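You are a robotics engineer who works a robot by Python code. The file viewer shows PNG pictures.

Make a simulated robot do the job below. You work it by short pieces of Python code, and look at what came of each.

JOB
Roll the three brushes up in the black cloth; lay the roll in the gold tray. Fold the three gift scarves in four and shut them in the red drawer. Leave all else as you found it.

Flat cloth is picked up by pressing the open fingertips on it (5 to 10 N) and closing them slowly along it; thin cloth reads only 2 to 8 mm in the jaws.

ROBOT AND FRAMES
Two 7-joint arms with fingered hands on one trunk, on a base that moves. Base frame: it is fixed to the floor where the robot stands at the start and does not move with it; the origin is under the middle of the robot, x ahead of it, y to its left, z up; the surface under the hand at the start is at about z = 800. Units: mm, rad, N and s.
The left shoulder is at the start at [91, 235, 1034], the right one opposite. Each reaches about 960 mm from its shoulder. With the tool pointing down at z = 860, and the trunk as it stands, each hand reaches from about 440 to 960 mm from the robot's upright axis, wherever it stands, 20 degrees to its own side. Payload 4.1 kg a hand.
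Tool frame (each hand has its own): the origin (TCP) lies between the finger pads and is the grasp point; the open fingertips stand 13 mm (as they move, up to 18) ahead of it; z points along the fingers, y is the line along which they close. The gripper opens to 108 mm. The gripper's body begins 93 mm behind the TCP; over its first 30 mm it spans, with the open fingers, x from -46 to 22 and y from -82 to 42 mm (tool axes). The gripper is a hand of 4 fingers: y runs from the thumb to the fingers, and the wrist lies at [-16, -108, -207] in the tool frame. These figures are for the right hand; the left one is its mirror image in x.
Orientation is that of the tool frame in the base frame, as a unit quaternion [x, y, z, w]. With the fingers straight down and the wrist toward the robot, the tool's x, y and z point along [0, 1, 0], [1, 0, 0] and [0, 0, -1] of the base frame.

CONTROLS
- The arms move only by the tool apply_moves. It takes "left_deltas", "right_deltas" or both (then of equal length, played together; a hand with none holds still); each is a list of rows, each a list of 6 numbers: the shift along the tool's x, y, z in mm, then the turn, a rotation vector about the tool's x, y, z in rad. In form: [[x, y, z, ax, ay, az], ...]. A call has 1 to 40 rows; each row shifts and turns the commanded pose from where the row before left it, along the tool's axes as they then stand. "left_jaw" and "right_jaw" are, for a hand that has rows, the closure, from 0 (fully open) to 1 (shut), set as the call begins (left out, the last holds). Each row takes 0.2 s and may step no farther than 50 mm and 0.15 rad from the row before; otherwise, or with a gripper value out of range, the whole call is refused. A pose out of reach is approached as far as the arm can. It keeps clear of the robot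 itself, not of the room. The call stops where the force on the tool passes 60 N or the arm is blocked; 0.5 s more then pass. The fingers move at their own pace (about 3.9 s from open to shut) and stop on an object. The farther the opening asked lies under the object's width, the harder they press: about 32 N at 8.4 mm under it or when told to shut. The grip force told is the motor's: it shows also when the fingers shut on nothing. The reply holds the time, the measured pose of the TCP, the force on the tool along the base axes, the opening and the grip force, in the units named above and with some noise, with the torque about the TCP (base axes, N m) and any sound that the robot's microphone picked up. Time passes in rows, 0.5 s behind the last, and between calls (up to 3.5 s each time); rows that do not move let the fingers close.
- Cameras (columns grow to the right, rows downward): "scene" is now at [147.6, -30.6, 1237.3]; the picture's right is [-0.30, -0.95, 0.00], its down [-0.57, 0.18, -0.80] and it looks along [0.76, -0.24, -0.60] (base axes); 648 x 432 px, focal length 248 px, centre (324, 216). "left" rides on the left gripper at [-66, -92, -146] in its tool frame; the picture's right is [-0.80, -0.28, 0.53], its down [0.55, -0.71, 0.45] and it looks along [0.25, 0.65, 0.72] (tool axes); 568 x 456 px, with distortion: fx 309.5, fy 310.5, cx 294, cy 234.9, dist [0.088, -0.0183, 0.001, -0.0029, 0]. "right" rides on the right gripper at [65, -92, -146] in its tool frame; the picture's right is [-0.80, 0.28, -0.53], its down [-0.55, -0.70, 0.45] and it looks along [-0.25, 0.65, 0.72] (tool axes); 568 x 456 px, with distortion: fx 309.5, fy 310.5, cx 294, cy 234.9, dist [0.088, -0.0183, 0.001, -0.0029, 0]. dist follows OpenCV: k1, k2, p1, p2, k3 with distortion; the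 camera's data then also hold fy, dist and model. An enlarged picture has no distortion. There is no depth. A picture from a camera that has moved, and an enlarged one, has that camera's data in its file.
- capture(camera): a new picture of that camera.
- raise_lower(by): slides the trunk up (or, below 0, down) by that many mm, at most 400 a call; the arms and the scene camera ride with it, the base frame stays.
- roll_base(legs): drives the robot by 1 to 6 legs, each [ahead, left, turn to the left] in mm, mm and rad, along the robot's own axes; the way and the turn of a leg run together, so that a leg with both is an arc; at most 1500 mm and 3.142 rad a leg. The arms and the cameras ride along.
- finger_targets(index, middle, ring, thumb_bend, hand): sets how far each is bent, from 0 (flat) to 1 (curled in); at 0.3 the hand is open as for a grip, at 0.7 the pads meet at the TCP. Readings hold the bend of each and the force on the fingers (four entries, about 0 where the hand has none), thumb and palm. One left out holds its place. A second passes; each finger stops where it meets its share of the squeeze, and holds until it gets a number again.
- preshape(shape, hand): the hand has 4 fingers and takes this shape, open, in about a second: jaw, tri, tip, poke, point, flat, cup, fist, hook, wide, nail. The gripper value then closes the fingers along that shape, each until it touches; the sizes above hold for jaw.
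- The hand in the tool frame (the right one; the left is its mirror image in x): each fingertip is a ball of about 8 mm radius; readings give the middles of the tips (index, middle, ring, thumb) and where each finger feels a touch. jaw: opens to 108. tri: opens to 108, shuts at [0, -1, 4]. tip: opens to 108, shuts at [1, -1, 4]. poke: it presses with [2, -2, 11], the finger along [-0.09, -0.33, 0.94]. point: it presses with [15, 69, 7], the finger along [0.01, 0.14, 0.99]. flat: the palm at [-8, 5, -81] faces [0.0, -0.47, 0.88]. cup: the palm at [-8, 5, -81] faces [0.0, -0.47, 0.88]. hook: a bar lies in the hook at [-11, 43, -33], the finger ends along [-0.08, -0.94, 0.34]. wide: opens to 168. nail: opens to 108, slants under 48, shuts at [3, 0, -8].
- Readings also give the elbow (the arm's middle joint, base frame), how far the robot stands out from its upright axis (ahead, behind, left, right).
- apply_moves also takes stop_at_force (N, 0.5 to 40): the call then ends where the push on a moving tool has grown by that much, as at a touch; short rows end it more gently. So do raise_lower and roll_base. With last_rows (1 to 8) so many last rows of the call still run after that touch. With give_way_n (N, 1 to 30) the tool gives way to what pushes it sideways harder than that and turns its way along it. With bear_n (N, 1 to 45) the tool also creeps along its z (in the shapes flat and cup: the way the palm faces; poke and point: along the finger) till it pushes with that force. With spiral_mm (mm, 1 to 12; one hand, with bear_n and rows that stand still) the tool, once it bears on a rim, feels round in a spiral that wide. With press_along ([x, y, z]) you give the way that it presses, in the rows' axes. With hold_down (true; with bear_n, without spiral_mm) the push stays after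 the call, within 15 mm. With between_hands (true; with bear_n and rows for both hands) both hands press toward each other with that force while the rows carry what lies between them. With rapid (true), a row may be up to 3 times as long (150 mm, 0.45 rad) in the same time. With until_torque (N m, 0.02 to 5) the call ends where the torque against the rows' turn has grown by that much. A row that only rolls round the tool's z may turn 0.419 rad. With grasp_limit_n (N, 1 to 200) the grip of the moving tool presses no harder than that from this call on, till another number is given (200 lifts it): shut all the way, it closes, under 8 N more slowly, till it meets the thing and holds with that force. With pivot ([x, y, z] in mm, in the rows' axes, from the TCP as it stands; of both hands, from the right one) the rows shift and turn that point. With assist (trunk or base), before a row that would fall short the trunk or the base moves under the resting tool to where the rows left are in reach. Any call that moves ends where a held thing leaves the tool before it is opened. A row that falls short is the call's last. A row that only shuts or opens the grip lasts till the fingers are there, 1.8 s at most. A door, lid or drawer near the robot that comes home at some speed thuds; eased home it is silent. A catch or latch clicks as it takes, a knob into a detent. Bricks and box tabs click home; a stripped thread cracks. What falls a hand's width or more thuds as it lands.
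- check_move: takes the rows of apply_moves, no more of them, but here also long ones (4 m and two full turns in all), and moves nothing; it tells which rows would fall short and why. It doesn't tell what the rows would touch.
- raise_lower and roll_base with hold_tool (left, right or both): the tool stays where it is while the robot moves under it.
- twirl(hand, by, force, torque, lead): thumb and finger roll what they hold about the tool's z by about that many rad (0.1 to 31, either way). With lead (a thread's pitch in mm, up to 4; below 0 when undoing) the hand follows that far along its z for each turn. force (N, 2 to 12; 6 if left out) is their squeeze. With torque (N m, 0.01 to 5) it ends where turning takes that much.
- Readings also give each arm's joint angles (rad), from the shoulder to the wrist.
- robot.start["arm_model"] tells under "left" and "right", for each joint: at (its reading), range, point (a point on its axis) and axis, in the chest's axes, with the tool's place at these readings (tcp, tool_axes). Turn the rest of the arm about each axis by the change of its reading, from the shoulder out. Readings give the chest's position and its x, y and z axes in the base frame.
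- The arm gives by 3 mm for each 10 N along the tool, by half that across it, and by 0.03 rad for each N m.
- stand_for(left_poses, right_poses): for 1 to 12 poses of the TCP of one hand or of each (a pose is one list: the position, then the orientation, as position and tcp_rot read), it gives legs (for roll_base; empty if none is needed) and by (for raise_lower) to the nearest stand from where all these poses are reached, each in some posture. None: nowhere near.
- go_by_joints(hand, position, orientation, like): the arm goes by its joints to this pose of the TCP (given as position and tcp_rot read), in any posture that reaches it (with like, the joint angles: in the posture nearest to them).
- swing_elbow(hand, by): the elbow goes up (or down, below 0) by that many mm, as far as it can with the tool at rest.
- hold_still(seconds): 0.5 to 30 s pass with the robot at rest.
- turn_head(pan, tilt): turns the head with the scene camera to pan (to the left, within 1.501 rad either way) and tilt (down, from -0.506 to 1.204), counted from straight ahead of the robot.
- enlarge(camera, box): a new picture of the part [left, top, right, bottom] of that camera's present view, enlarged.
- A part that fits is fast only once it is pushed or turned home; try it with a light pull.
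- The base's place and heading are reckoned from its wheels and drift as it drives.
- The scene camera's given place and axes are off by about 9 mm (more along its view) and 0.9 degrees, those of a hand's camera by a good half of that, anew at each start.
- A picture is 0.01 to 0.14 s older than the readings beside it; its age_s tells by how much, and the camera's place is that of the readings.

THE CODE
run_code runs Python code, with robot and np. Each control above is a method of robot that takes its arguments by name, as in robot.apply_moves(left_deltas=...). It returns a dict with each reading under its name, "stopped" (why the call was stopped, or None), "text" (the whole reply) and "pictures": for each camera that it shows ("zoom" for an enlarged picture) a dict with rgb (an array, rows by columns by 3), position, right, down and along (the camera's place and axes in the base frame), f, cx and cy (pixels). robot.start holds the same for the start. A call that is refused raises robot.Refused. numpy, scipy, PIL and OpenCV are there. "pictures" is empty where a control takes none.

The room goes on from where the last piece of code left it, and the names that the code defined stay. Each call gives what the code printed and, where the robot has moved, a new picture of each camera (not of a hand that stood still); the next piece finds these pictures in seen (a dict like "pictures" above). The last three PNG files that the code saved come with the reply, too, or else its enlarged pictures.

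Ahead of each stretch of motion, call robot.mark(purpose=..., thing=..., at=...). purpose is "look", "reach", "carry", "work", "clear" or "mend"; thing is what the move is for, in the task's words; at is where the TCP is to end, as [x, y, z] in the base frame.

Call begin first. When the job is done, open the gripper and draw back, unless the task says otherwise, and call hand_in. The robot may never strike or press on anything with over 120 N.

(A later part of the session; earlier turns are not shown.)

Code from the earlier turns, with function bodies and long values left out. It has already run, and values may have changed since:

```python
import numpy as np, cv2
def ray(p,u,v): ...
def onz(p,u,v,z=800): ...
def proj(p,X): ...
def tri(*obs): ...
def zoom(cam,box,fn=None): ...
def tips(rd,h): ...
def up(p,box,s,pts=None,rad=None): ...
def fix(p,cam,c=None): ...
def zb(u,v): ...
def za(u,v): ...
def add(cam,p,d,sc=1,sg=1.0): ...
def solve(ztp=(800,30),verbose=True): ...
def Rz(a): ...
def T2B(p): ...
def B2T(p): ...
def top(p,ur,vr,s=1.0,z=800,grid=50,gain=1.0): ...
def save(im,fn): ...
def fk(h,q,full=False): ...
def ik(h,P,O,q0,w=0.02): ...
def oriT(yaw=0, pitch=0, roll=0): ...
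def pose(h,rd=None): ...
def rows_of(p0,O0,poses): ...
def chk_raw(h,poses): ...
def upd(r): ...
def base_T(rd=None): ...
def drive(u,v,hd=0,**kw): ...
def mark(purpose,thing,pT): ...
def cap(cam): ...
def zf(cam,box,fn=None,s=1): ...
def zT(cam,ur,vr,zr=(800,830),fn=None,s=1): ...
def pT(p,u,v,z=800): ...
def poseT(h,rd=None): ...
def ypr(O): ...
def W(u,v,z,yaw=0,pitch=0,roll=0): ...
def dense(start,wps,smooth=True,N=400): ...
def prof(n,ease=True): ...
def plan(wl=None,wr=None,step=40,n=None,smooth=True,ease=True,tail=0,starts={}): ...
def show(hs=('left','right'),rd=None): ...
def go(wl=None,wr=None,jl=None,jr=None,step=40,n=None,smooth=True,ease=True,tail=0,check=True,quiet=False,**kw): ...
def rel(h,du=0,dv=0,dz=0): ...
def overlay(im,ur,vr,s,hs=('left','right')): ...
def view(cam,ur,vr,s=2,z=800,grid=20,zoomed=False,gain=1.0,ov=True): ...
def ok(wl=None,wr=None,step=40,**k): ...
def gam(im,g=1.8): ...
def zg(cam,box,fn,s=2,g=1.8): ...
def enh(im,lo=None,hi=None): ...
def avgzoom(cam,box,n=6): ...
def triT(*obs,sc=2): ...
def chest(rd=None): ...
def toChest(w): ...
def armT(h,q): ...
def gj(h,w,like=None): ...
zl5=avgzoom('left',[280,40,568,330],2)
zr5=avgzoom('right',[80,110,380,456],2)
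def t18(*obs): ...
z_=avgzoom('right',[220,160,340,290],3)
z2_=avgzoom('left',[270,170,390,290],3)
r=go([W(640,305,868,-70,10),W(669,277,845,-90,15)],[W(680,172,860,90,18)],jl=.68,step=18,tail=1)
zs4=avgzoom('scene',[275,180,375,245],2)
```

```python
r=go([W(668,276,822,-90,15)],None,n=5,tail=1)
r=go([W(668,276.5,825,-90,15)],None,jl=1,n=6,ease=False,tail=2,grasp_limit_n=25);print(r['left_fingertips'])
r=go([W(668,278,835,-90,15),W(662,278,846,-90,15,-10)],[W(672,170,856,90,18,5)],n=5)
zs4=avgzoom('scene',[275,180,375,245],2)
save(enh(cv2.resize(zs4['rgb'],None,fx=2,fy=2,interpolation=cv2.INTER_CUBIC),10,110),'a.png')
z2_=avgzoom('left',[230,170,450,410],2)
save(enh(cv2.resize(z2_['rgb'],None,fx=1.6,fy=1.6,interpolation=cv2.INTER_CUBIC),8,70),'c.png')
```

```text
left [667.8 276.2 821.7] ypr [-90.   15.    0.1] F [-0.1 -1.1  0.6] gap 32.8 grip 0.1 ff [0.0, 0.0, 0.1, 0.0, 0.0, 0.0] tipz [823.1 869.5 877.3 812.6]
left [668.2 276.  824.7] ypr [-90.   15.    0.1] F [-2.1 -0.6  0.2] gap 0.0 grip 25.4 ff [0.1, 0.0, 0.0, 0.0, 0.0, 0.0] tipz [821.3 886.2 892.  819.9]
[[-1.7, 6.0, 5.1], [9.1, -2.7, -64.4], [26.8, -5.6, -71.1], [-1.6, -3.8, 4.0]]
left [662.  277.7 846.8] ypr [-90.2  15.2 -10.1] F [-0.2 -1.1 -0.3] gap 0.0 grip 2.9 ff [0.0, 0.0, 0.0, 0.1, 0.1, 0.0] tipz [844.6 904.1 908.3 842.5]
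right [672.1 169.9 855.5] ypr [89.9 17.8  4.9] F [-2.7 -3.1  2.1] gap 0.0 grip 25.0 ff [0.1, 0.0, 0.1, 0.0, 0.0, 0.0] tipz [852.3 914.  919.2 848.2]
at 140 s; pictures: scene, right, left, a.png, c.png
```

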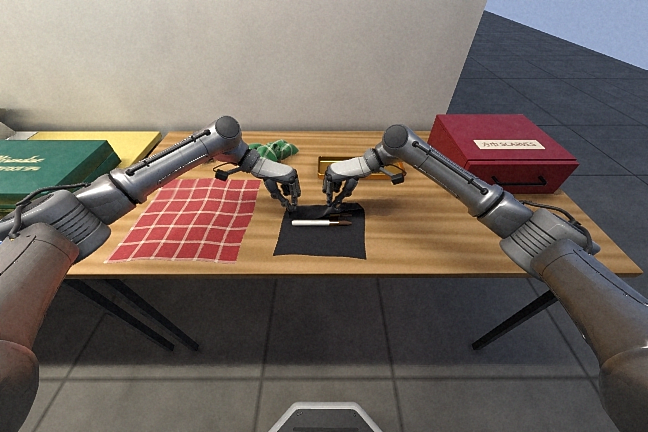

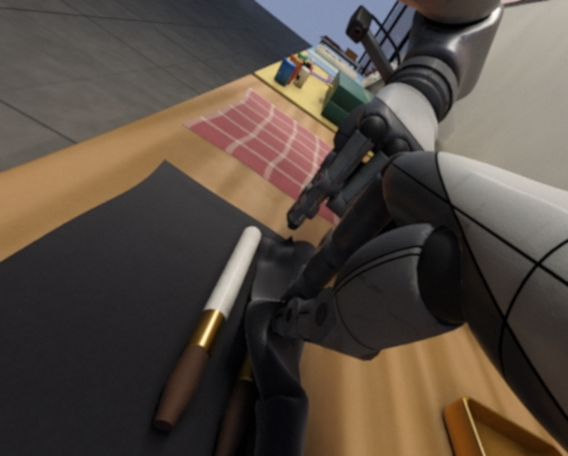

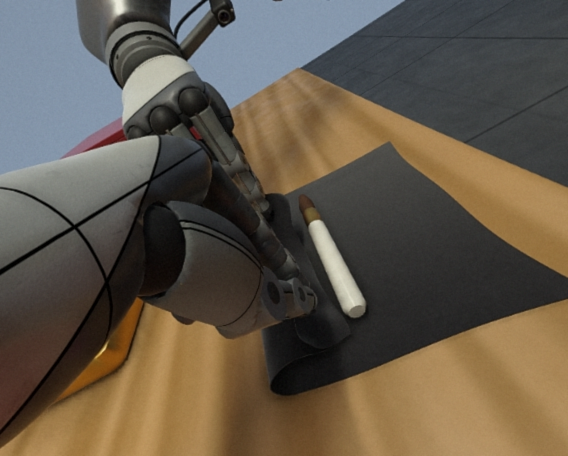

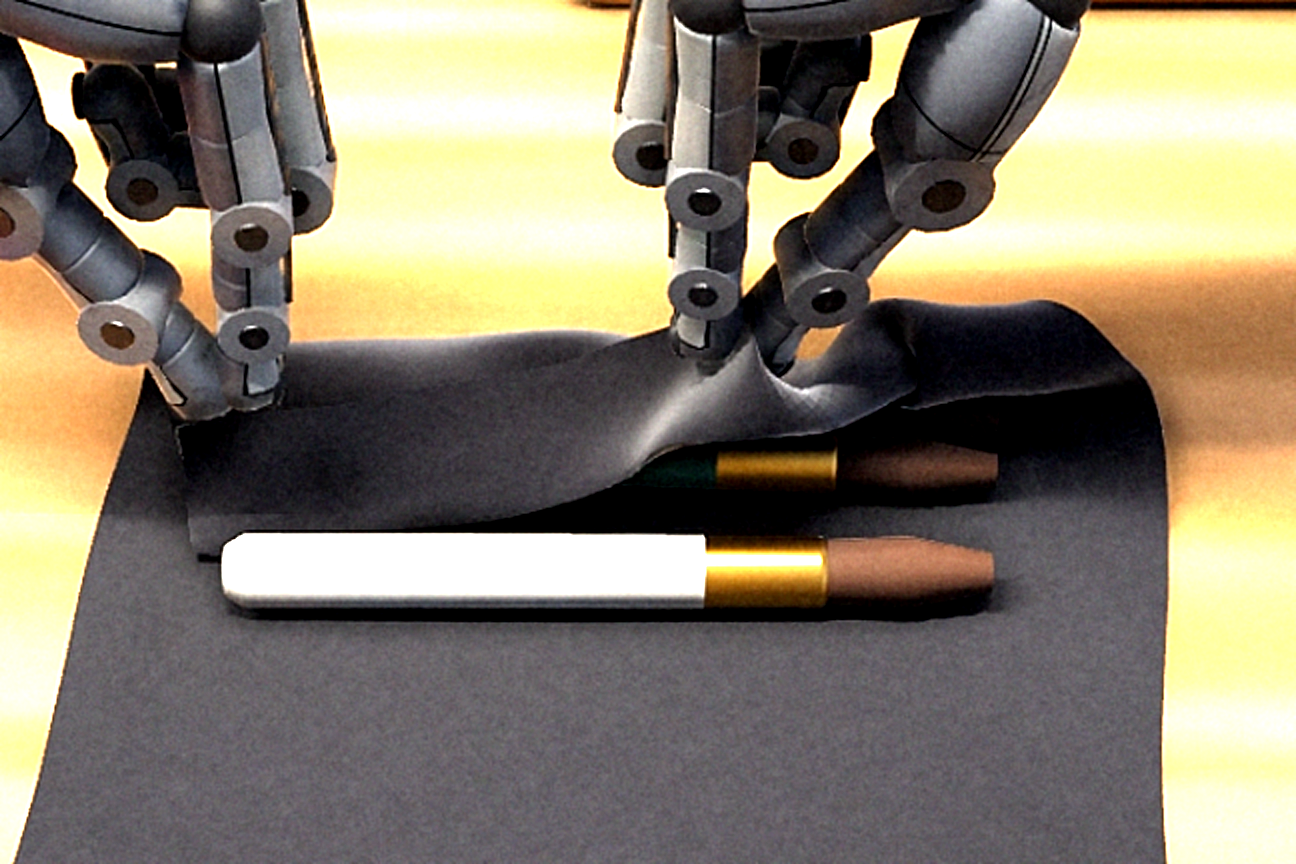

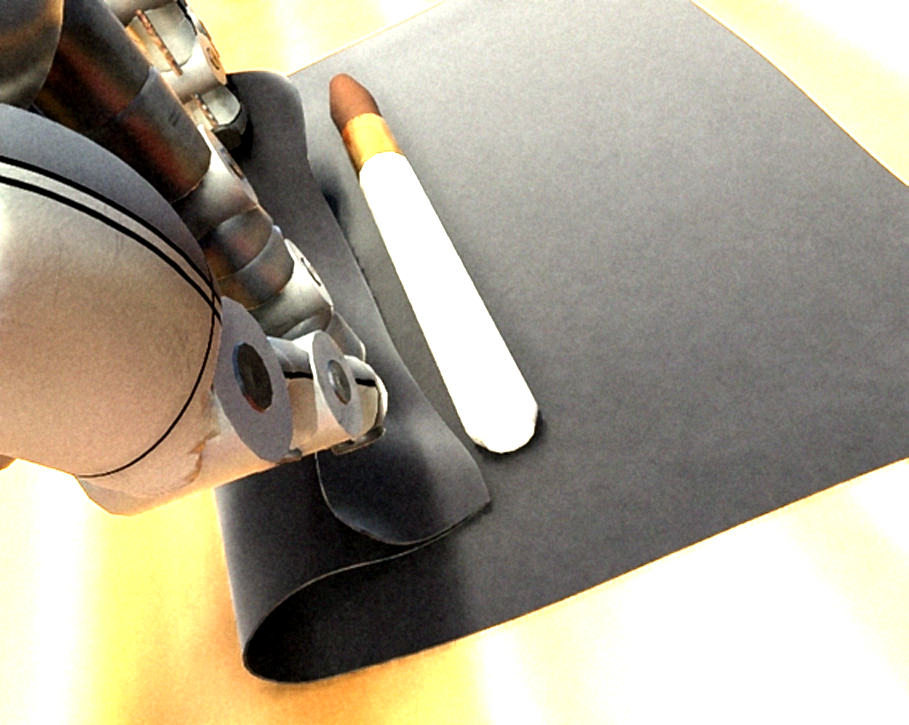

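```python
mark('mend','black cloth',[670,250,827])
go([W(670,250,842,-90,3)],[W(678,167,858,90,20,0)],jl=.72,n=6,quiet=True)
r=go([W(670,250,827.5,-90,3)],None,n=5,tail=2);print(r['left_fingertips'])
zs4=avgzoom('scene',[285,190,345,230],2)
save(enh(cv2.resize(zs4['rgb'],None,fx=1.6,fy=1.6,interpolation=cv2.INTER_CUBIC),10,110),'a.png')
z2_=avgzoom('left',[230,200,450,410],2)
save(enh(cv2.resize(z2_['rgb'],None,fx=1.6,fy=1.6,interpolation=cv2.INTER_CUBIC),8,70),'c.png')
```

```text
left [669.8 250.1 827.9] ypr [-89.9   3.3   0.3] F [-0.3 -0.9 -0.3] gap 27.1 grip 0.1 ff [0.1, 0.0, 0.0, 0.0, 0.0, 0.1] tipz [823.9 879.3 887.8 823.4]
[[0.1, 22.7, 5.3], [10.3, -3.6, -51.7], [27.3, -6.6, -60.3], [0.2, -24.1, 3.1]]
at 144 s; pictures: scene, right, left, a.png, c.png
```

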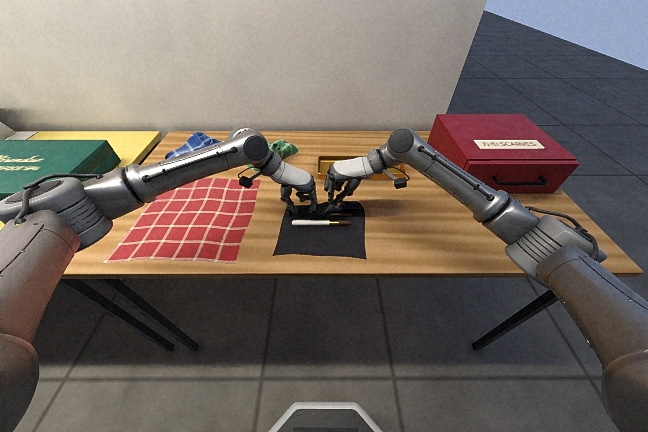

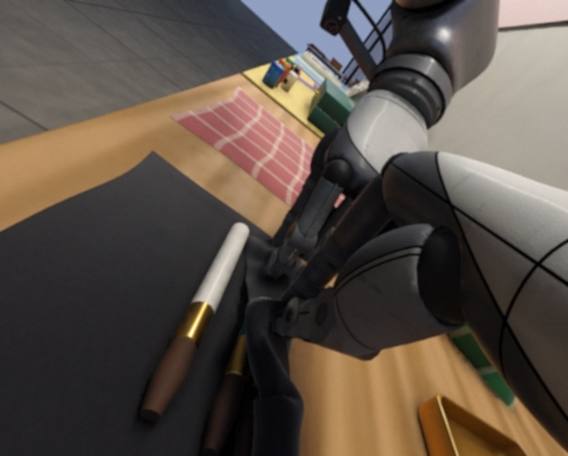

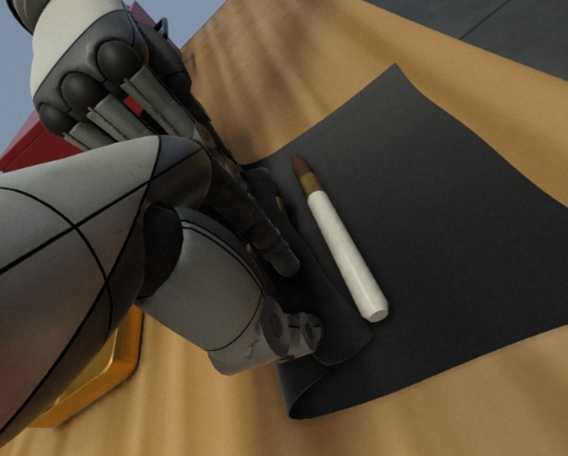

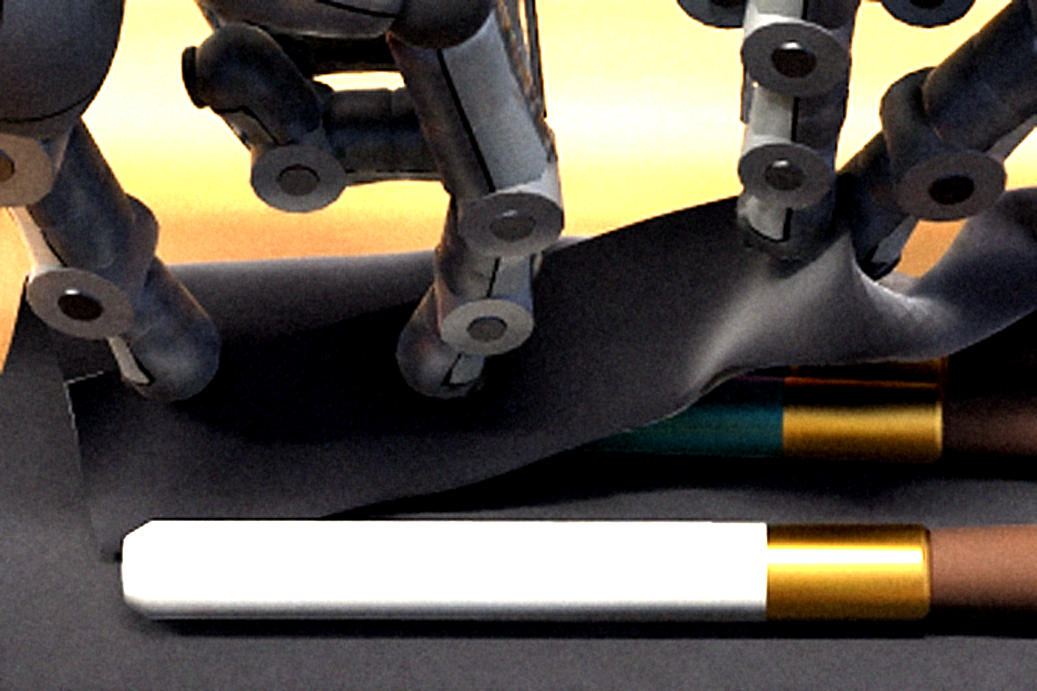

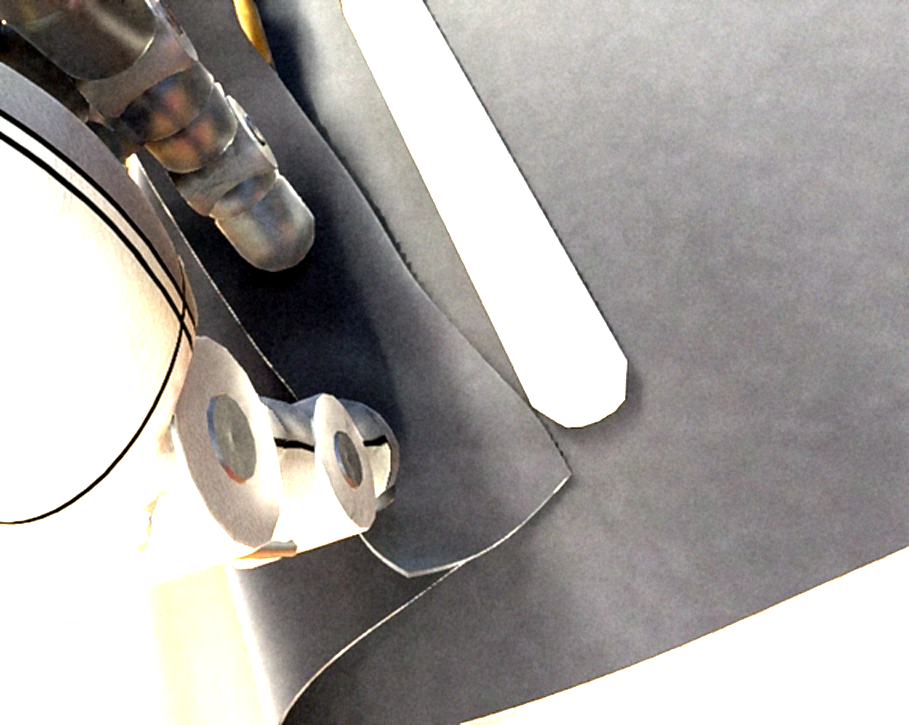

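```python
r=go([W(670,250,824.5,-90,3)],None,n=3,ease=False,stop_at_force=5,tail=2);print(r['left_fingertips'])
p,O=poseT('left')
r=go([(p+[0,10,0],O)],None,jl=1,n=5,ease=False,tail=3,grasp_limit_n=25);print(r['left_fingertips'])
zs4=avgzoom('scene',[285,190,345,230],2)
save(enh(cv2.resize(zs4['rgb'],None,fx=1.6,fy=1.6,interpolation=cv2.INTER_CUBIC),10,110),'a.png')
z2_=avgzoom('left',[230,200,450,410],2)
save(enh(cv2.resize(z2_['rgb'],None,fx=1.6,fy=1.6,interpolation=cv2.INTER_CUBIC),8,70),'c.png')
```

```text
left [669.8 249.9 824.8] ypr [-89.9   2.8   0.2] F [-0.3 -0.9  0.9] gap 31.9 grip 0.1 ff [0.1, 0.0, 0.0, 0.1, 0.0, 0.0] tipz [822.1 876.3 884.8 820.5]
[[0.1, 23.0, 3.8], [10.3, -3.6, -51.7], [27.3, -6.6, -60.3], [0.2, -24.1, 3.1]]
left [670.2 258.8 826. ] ypr [-90.    3.1   0.2] F [-0.3 -5.1  2.6] gap 0.0 grip 25.3 ff [0.8, 0.1, 0.1, 0.0, 0.0, 0.1] tipz [820.8 880.  888.6 823.5]
[[-1.0, 13.2, 5.9], [9.2, -4.2, -54.3], [27.3, -8.1, -63.0], [-1.6, -2.1, 2.4]]
at 148 s; pictures: scene, left, a.png, c.png
```

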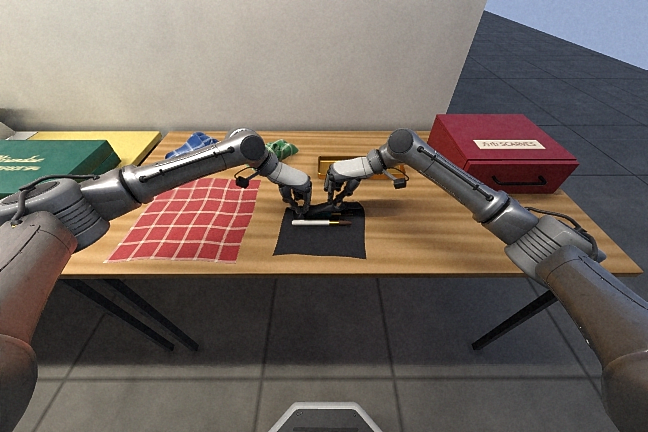

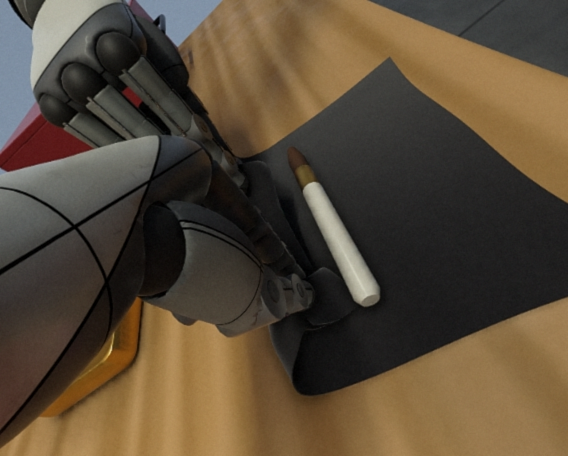

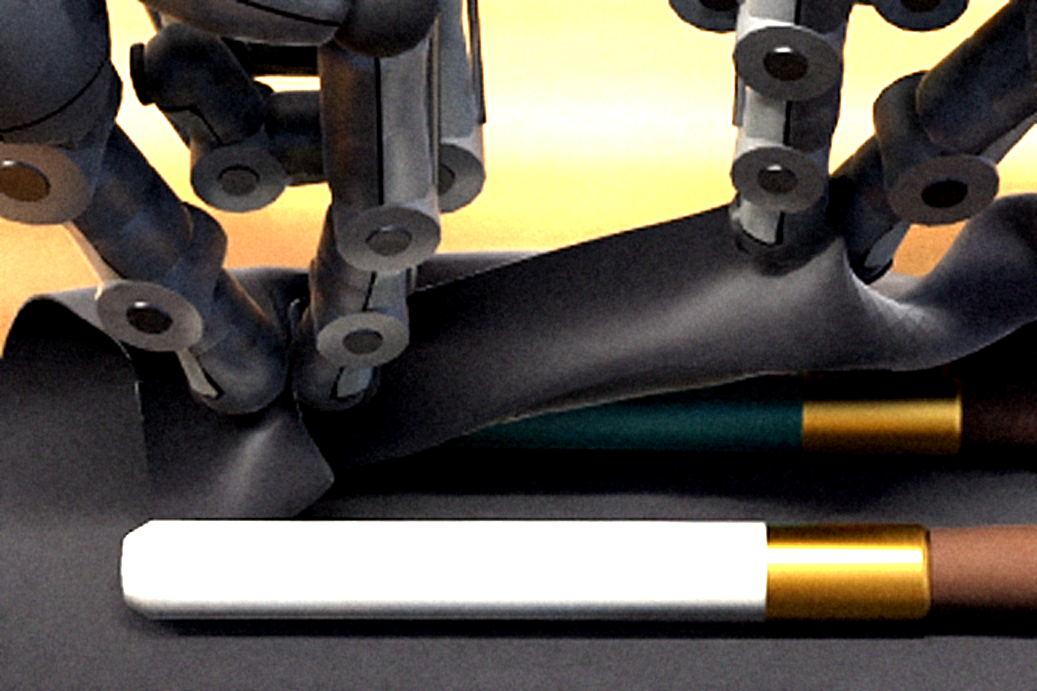

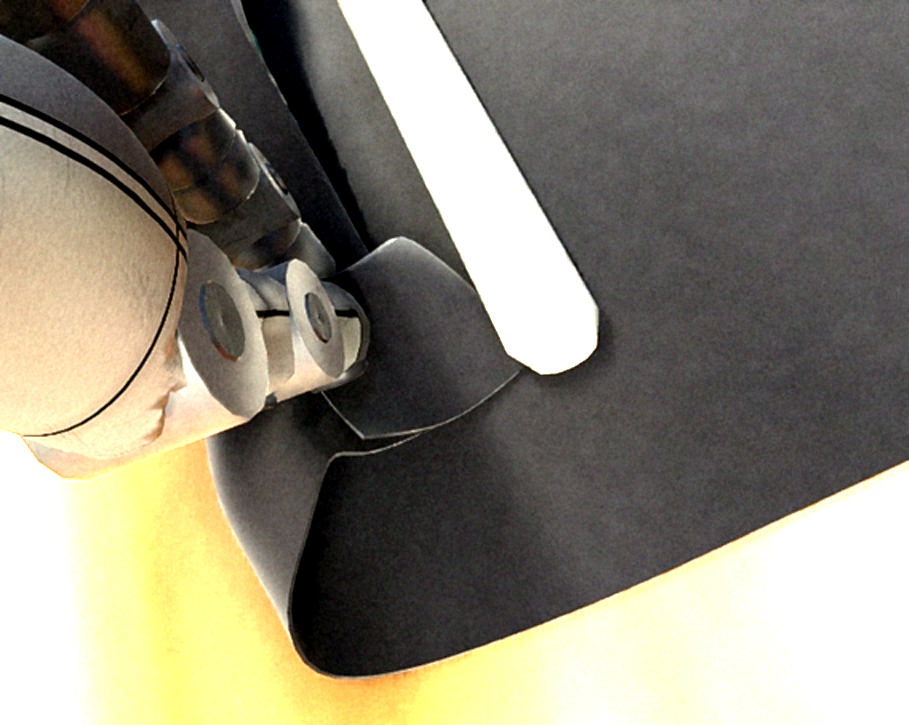

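```python
mark('work','black cloth',[660,259,850])
r=go([W(670,259,838,-90,6,-8),W(663,259,850,-90,10,-22)],[W(664,167,852,90,16,22)],n=8)
zs4=avgzoom('scene',[275,180,375,245],2)
save(enh(cv2.resize(zs4['rgb'],None,fx=2,fy=2,interpolation=cv2.INTER_CUBIC),10,110),'a.png')
z2_=avgzoom('left',[230,200,450,410],2)
save(enh(cv2.resize(z2_['rgb'],None,fx=1.6,fy=1.6,interpolation=cv2.INTER_CUBIC),8,70),'c.png')
```

```text
left [662.9 260.2 848. ] ypr [-90.2   9.8 -22.4] F [ 0.5 -3.1 -1. ] gap 0.0 grip 25.1 ff [0.1, 0.1, 0.0, 0.1, 0.1, 0.0] tipz [845.2 901.9 902.2 846.1]
right [664.2 166.7 853.2] ypr [89.4 16.  21.8] F [-0.1 -0.9  0.2] gap 0.0 grip 24.7 ff [0.0, 0.1, 0.1, 0.1, 0.0, 0.0] tipz [850.9 905.7 905.5 846.5]
at 150 s; pictures: scene, right, left, a.png, c.png
```

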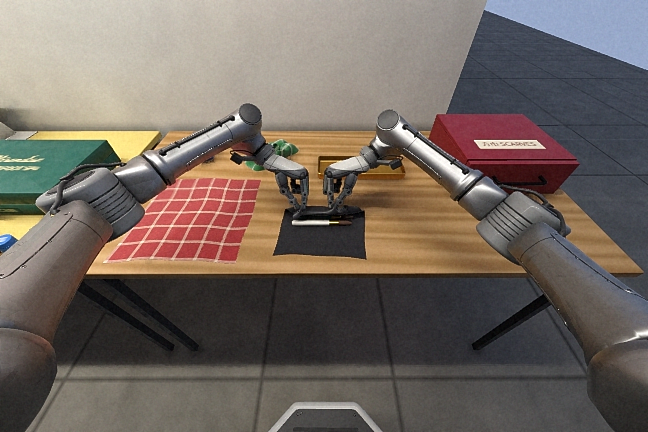

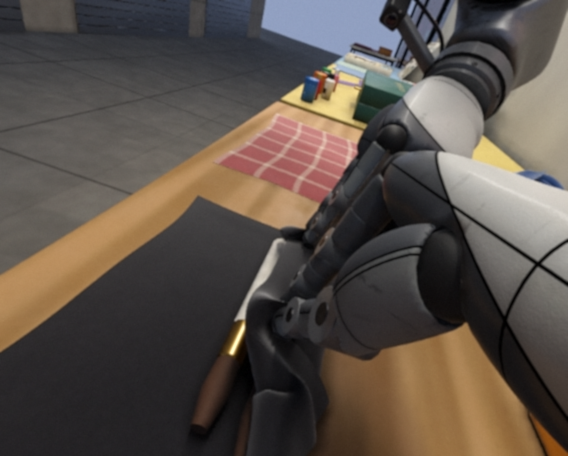

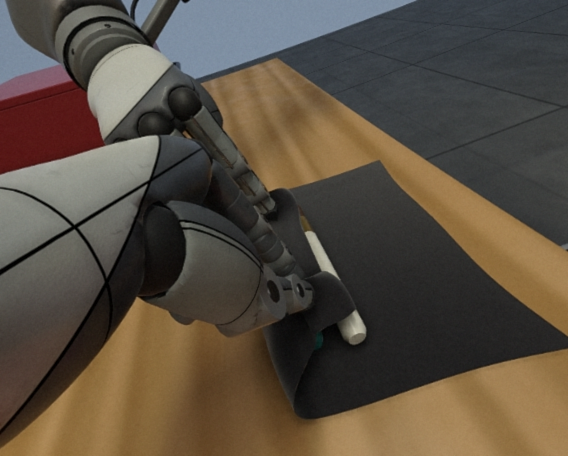

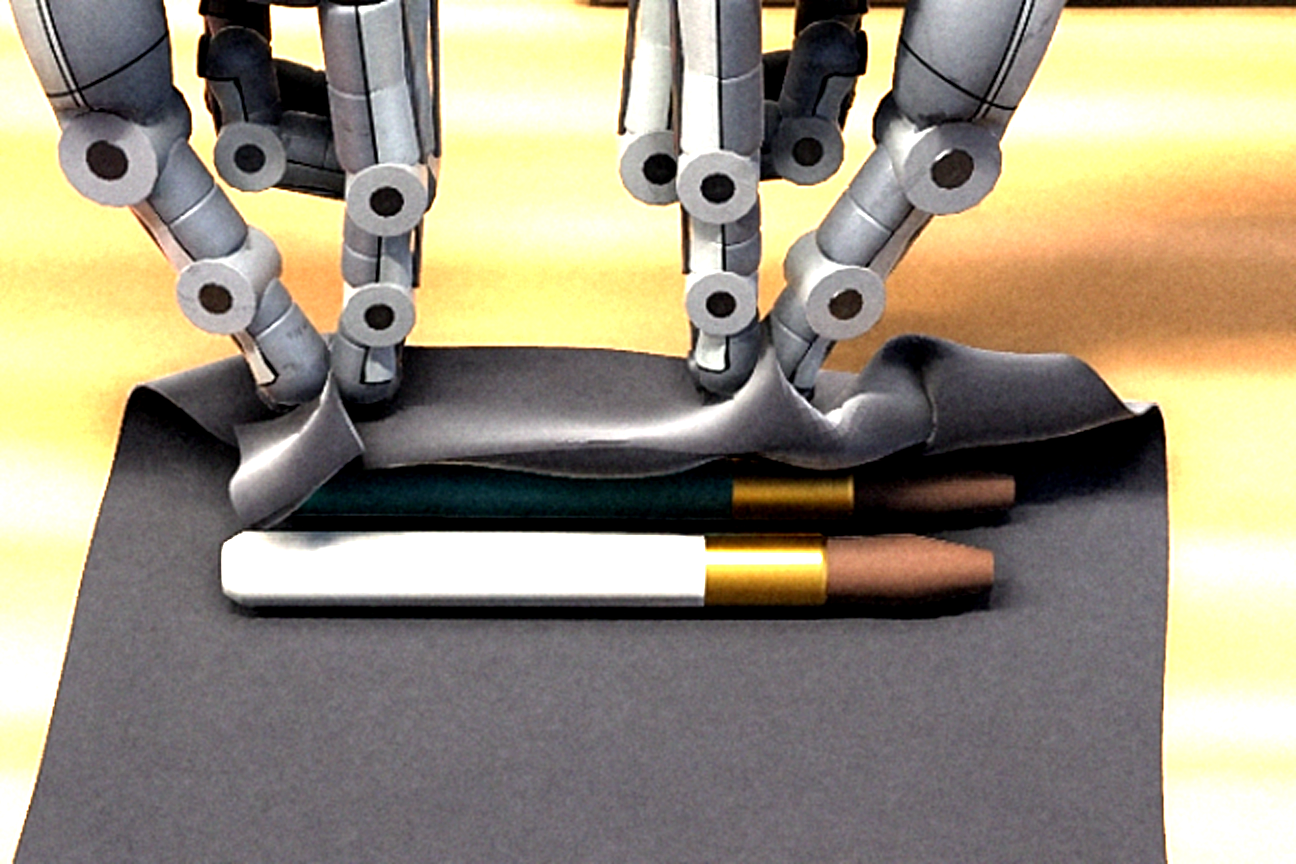

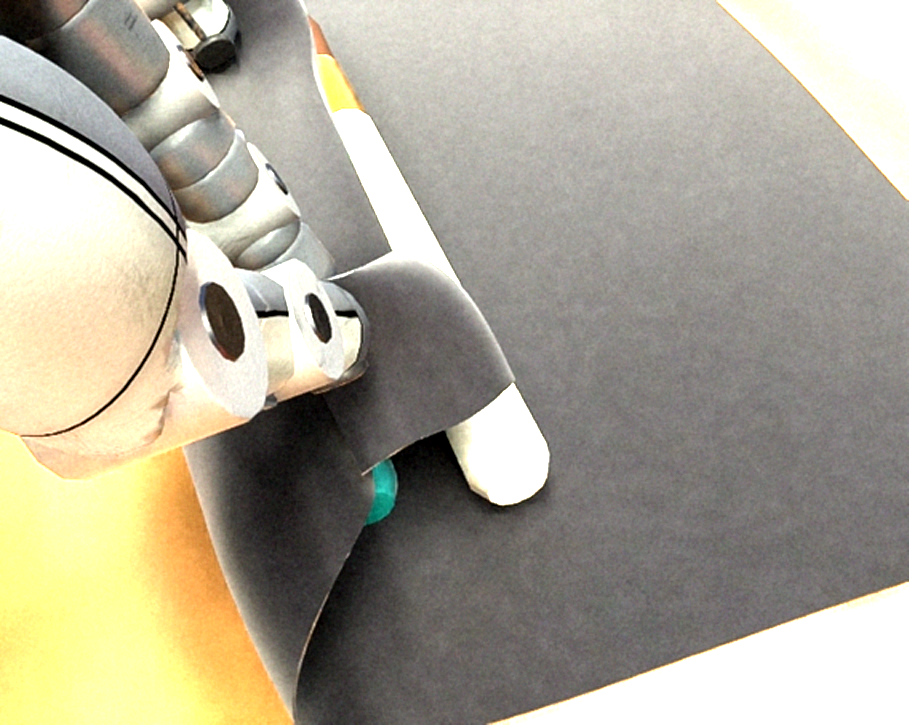

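```python
mark('work','black cloth',[620,260,836])
r=go([W(640,261,849,-90,10,-20),W(626,262,845,-90,10,-8),W(618,262,836,-90,10,5)],[W(640,166,850,90,14,20),W(626,165,846,90,14,8),W(618,165,837,90,14,-5)],n=16)
zs4=avgzoom('scene',[275,190,375,255],2)
save(enh(cv2.resize(zs4['rgb'],None,fx=2,fy=2,interpolation=cv2.INTER_CUBIC),10,110),'a.png')
z2_=avgzoom('left',[230,200,450,410],2)
save(enh(cv2.resize(z2_['rgb'],None,fx=1.6,fy=1.6,interpolation=cv2.INTER_CUBIC),8,70),'c.png')
zr5=avgzoom('right',[130,200,380,456],2)
save(enh(cv2.resize(zr5['rgb'],None,fx=1.6,fy=1.6,interpolation=cv2.INTER_CUBIC),15,100),'b.png')
```

```text
left [617.5 260.8 836.7] ypr [-89.8  10.2   4.9] F [-1.4 -4.4 -0.6] gap 0.0 grip 25.2 ff [0.0, 0.0, 0.0, 0.0, 0.1, 0.0] tipz [833.2 898.9 908.3 833.8]
right [618.2 165.6 836.7] ypr [90.1 13.8 -5. ] F [-2.3  0.9  1.4] gap 0.0 grip 24.9 ff [0.0, 0.0, 0.1, 0.1, 0.1, 0.0] tipz [832.8 898.1 906.6 829.8]
at 154 s; pictures: scene, right, left, a.png, c.png, b.png
```

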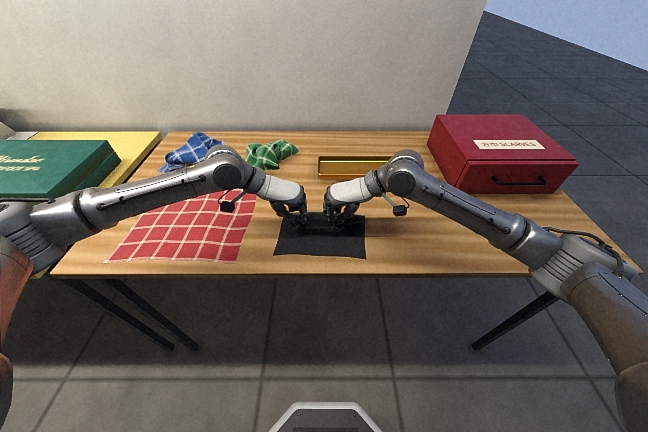

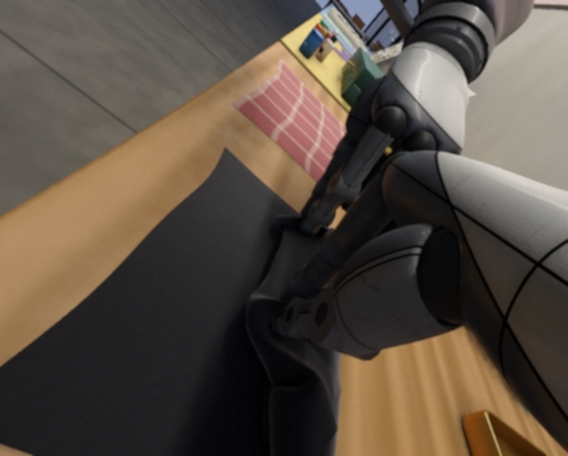

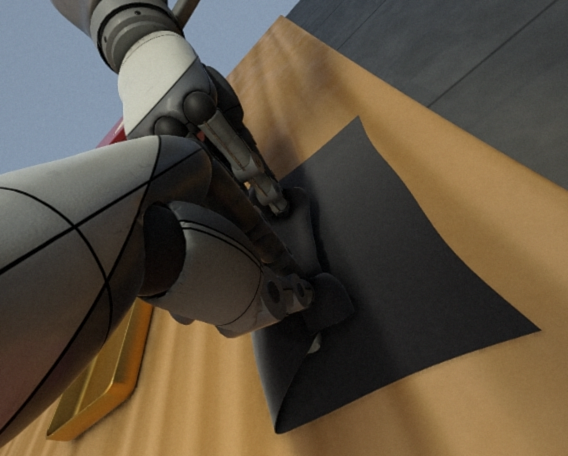

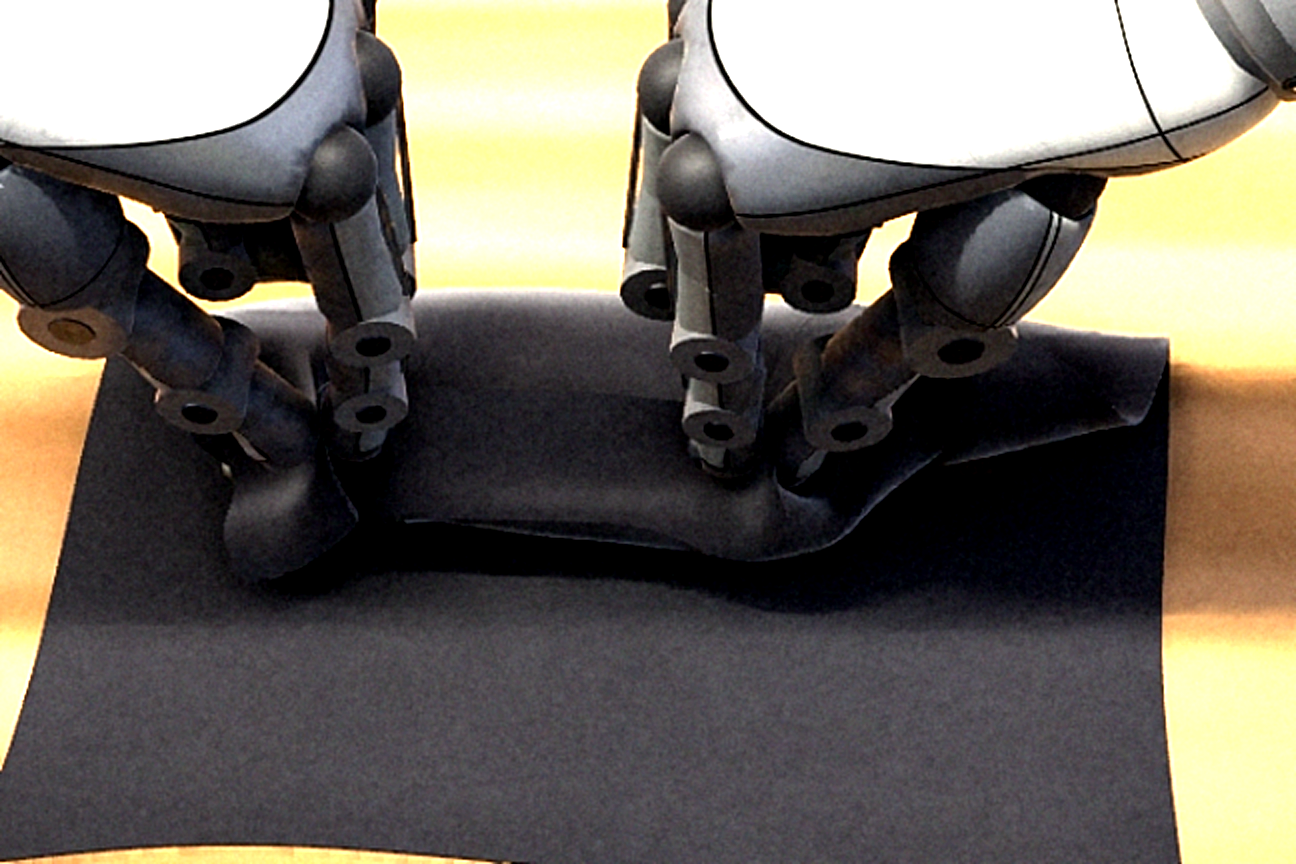

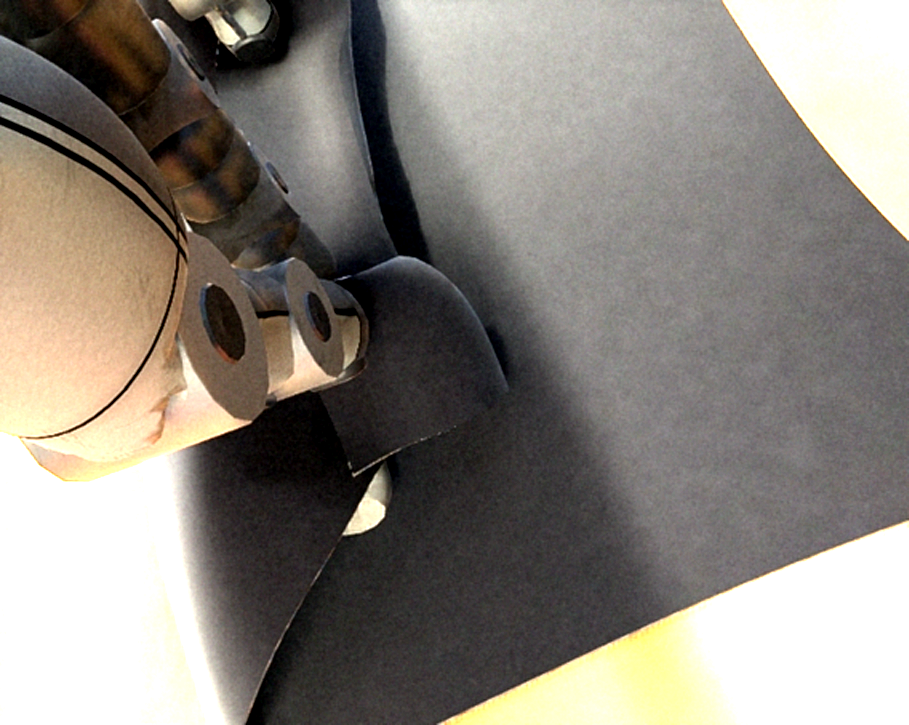

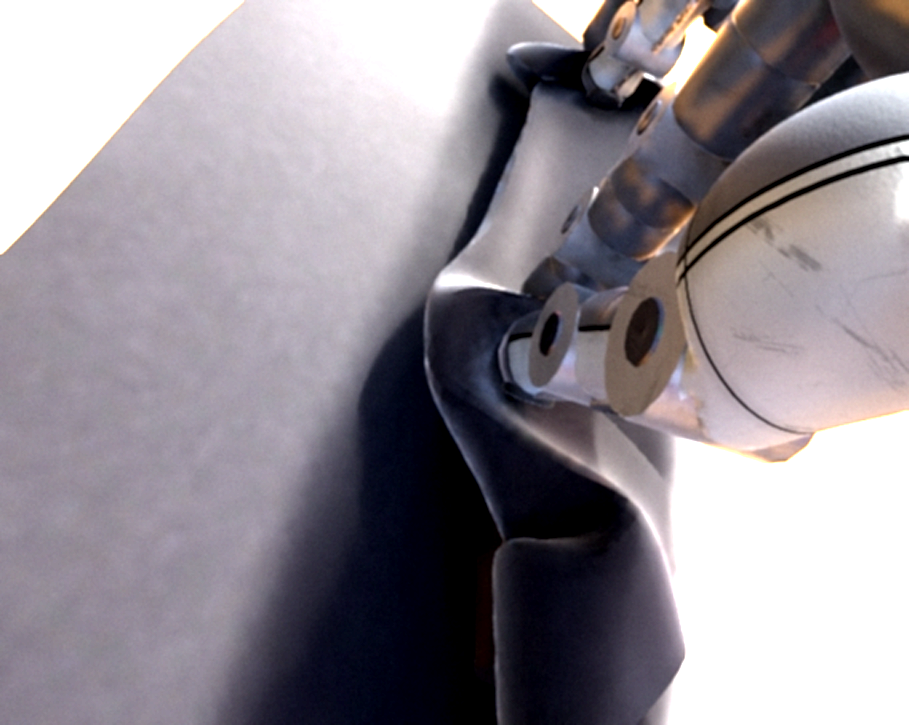

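```python
mark('work','black cloth',[608,262,825])
go([W(608,262,825,-90,8,22)],[W(608,165,826,90,10,-22)],n=7)
mark('clear','black cloth',[600,330,900])
go([W(607,268,827,-90,8,22)],[W(607,159,828,90,10,-22)],jl=.78,jr=.78,n=5,ease=False)
r=go([W(602,272,850,-90,8,18),W(600,400,910,-50,8,0)],[W(602,155,852,90,10,-18),W(610,20,920,45,10,0)],step=35)
zs4=avgzoom('scene',[270,195,378,267],2)
save(enh(cv2.resize(zs4['rgb'],None,fx=2,fy=2,interpolation=cv2.INTER_CUBIC),10,110),'a.png')
save(view('scene',(490,730),(30,350),3,812,20,True,gain=1.9),'b.png')
```

```text
left [607.5 262.1 824.2] ypr [-90.3   7.8  22.1] F [-0.6 -2.4  1.3] gap 0.0 grip 25.2 ff [0.0, 0.1, 0.0, 0.0, 0.0, 0.0] tipz [820.3 885.  899.4 822.2]
right [606.8 165.4 826.3] ypr [ 90.2  10.4 -21.9] F [-1.   4.  -0.9] gap 0.0 grip 24.7 ff [0.0, 0.1, 0.0, 0.0, 0.0, 0.0] tipz [821.8 887.1 900.2 819.9]
left [608.5 269.4 826.9] ypr [-89.7   7.9  22.1] F [-0.3  0.2  0.2] gap 24.4 grip 0.0 ff [0.0, 0.0, 0.1, 0.0, 0.1, 0.0] tipz [826.3 877.1 891.4 821.3]
right [608.5 157.  827.6] ypr [ 90.1   9.6 -22.4] F [-2.2 -1.2  1.5] gap 23.1 grip 0.0 ff [0.0, 0.1, 0.1, 0.1, 0.0, 0.1] tipz [826.4 876.9 891.3 821.8]
left [599.8 399.5 910.4] ypr [-50.2   8.1   0.1] F [ 0.1 -0.3  0. ] gap 24.4 grip 0.0 ff [0.0, 0.0, 0.0, 0.0, 0.1, 0.1] tipz [909.6 960.7 969.1 903.9]
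right [610.1  19.7 918.6] ypr [45.  10.1  0.1] F [-0.7 -1.1  1.5] gap 23.3 grip 0.0 ff [0.1, 0.0, 0.1, 0.0, 0.0, 0.0] tipz [917.  968.1 976.3 912.2]
at 160 s; pictures: scene, right, left, a.png, b.png
```

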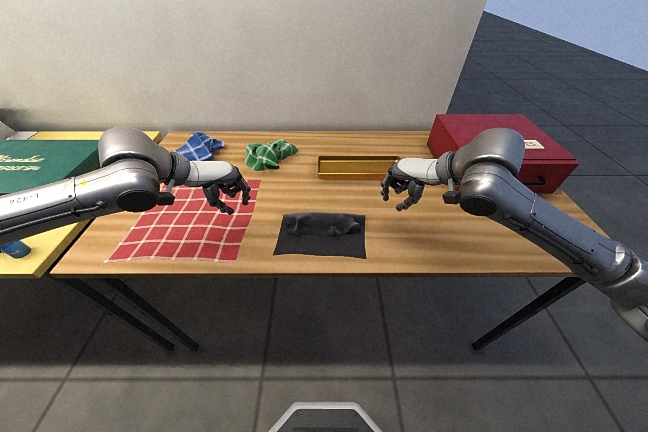

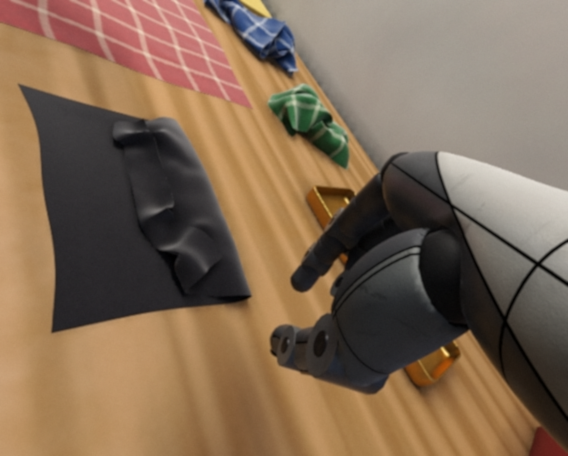

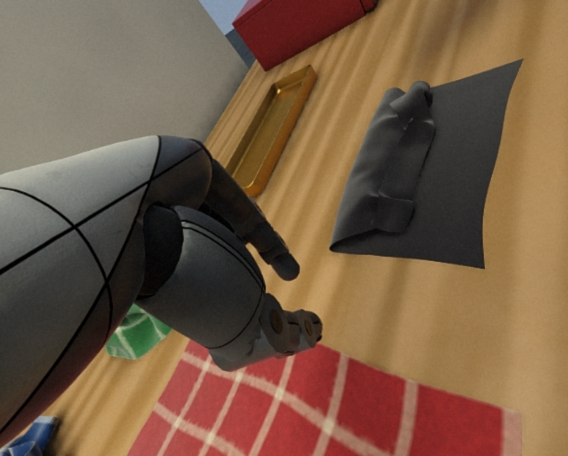

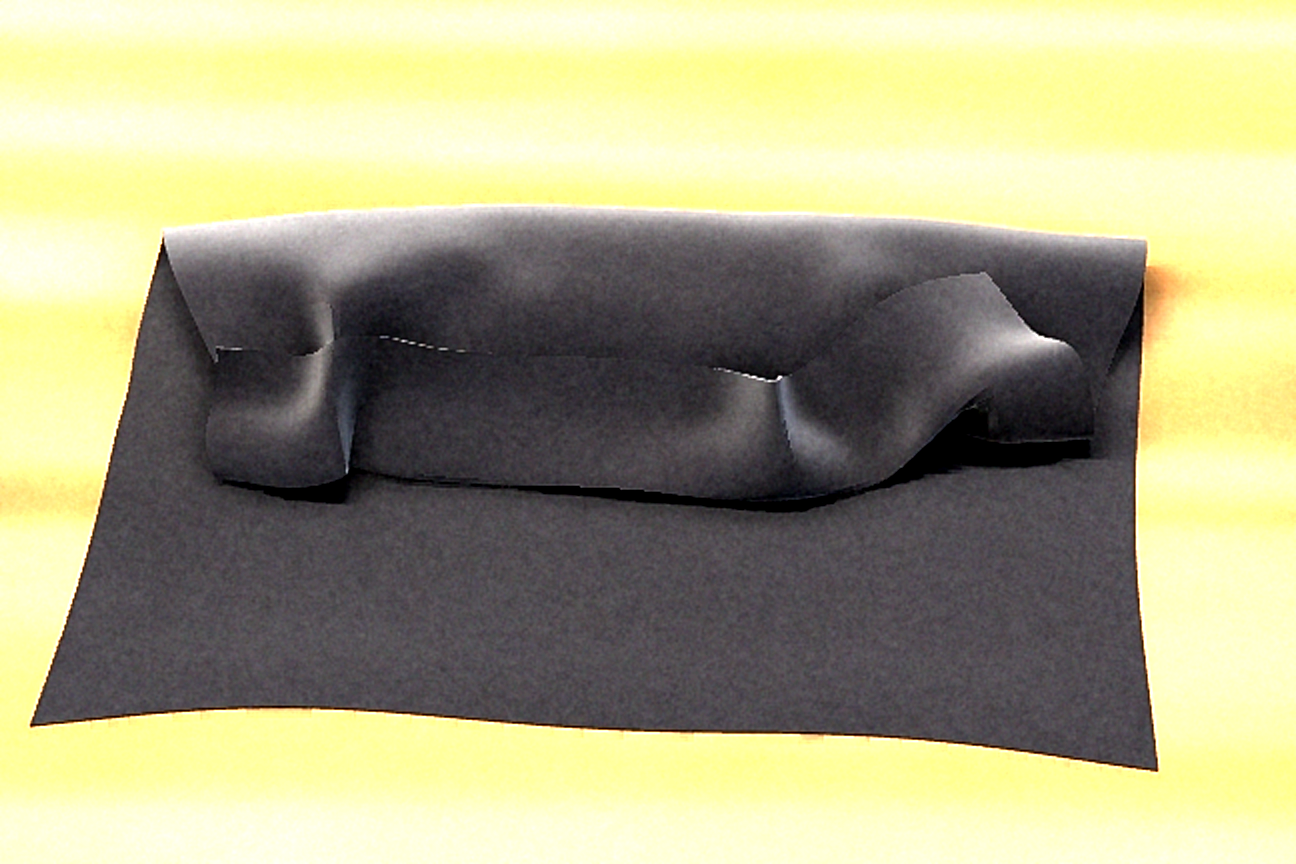

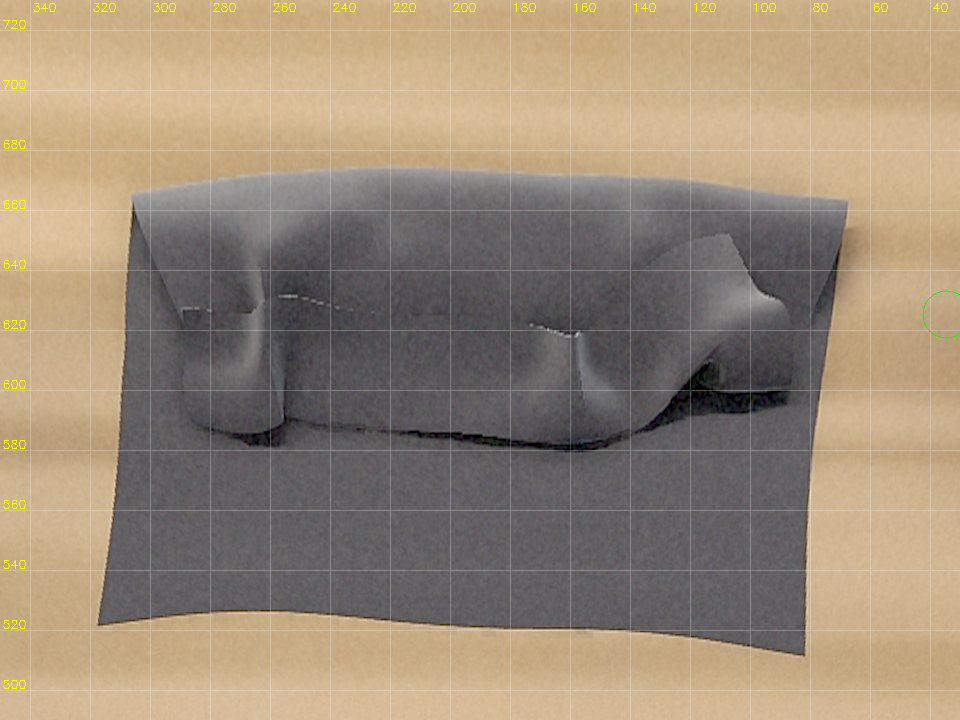

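```python
mark('reach','black cloth',[600,170,760])
r=upd(robot.preshape(shape='flat',hand='right'))
print(r['right_fingertips'],r['right_bend'])
zh=zf('scene',[350,110,500,230],'a.png',2)
zf('right',[200,0,568,456],'b.png',1.5)
```

```text
[[10.0, 98.5, -20.4], [-12.2, 111.8, -18.4], [-34.5, 100.1, -20.3], [12.9, 50.5, -27.0]] [0.06, 0.02, 0.05, 0.72]
at 161 s; pictures: scene, right, a.png, b.png
```

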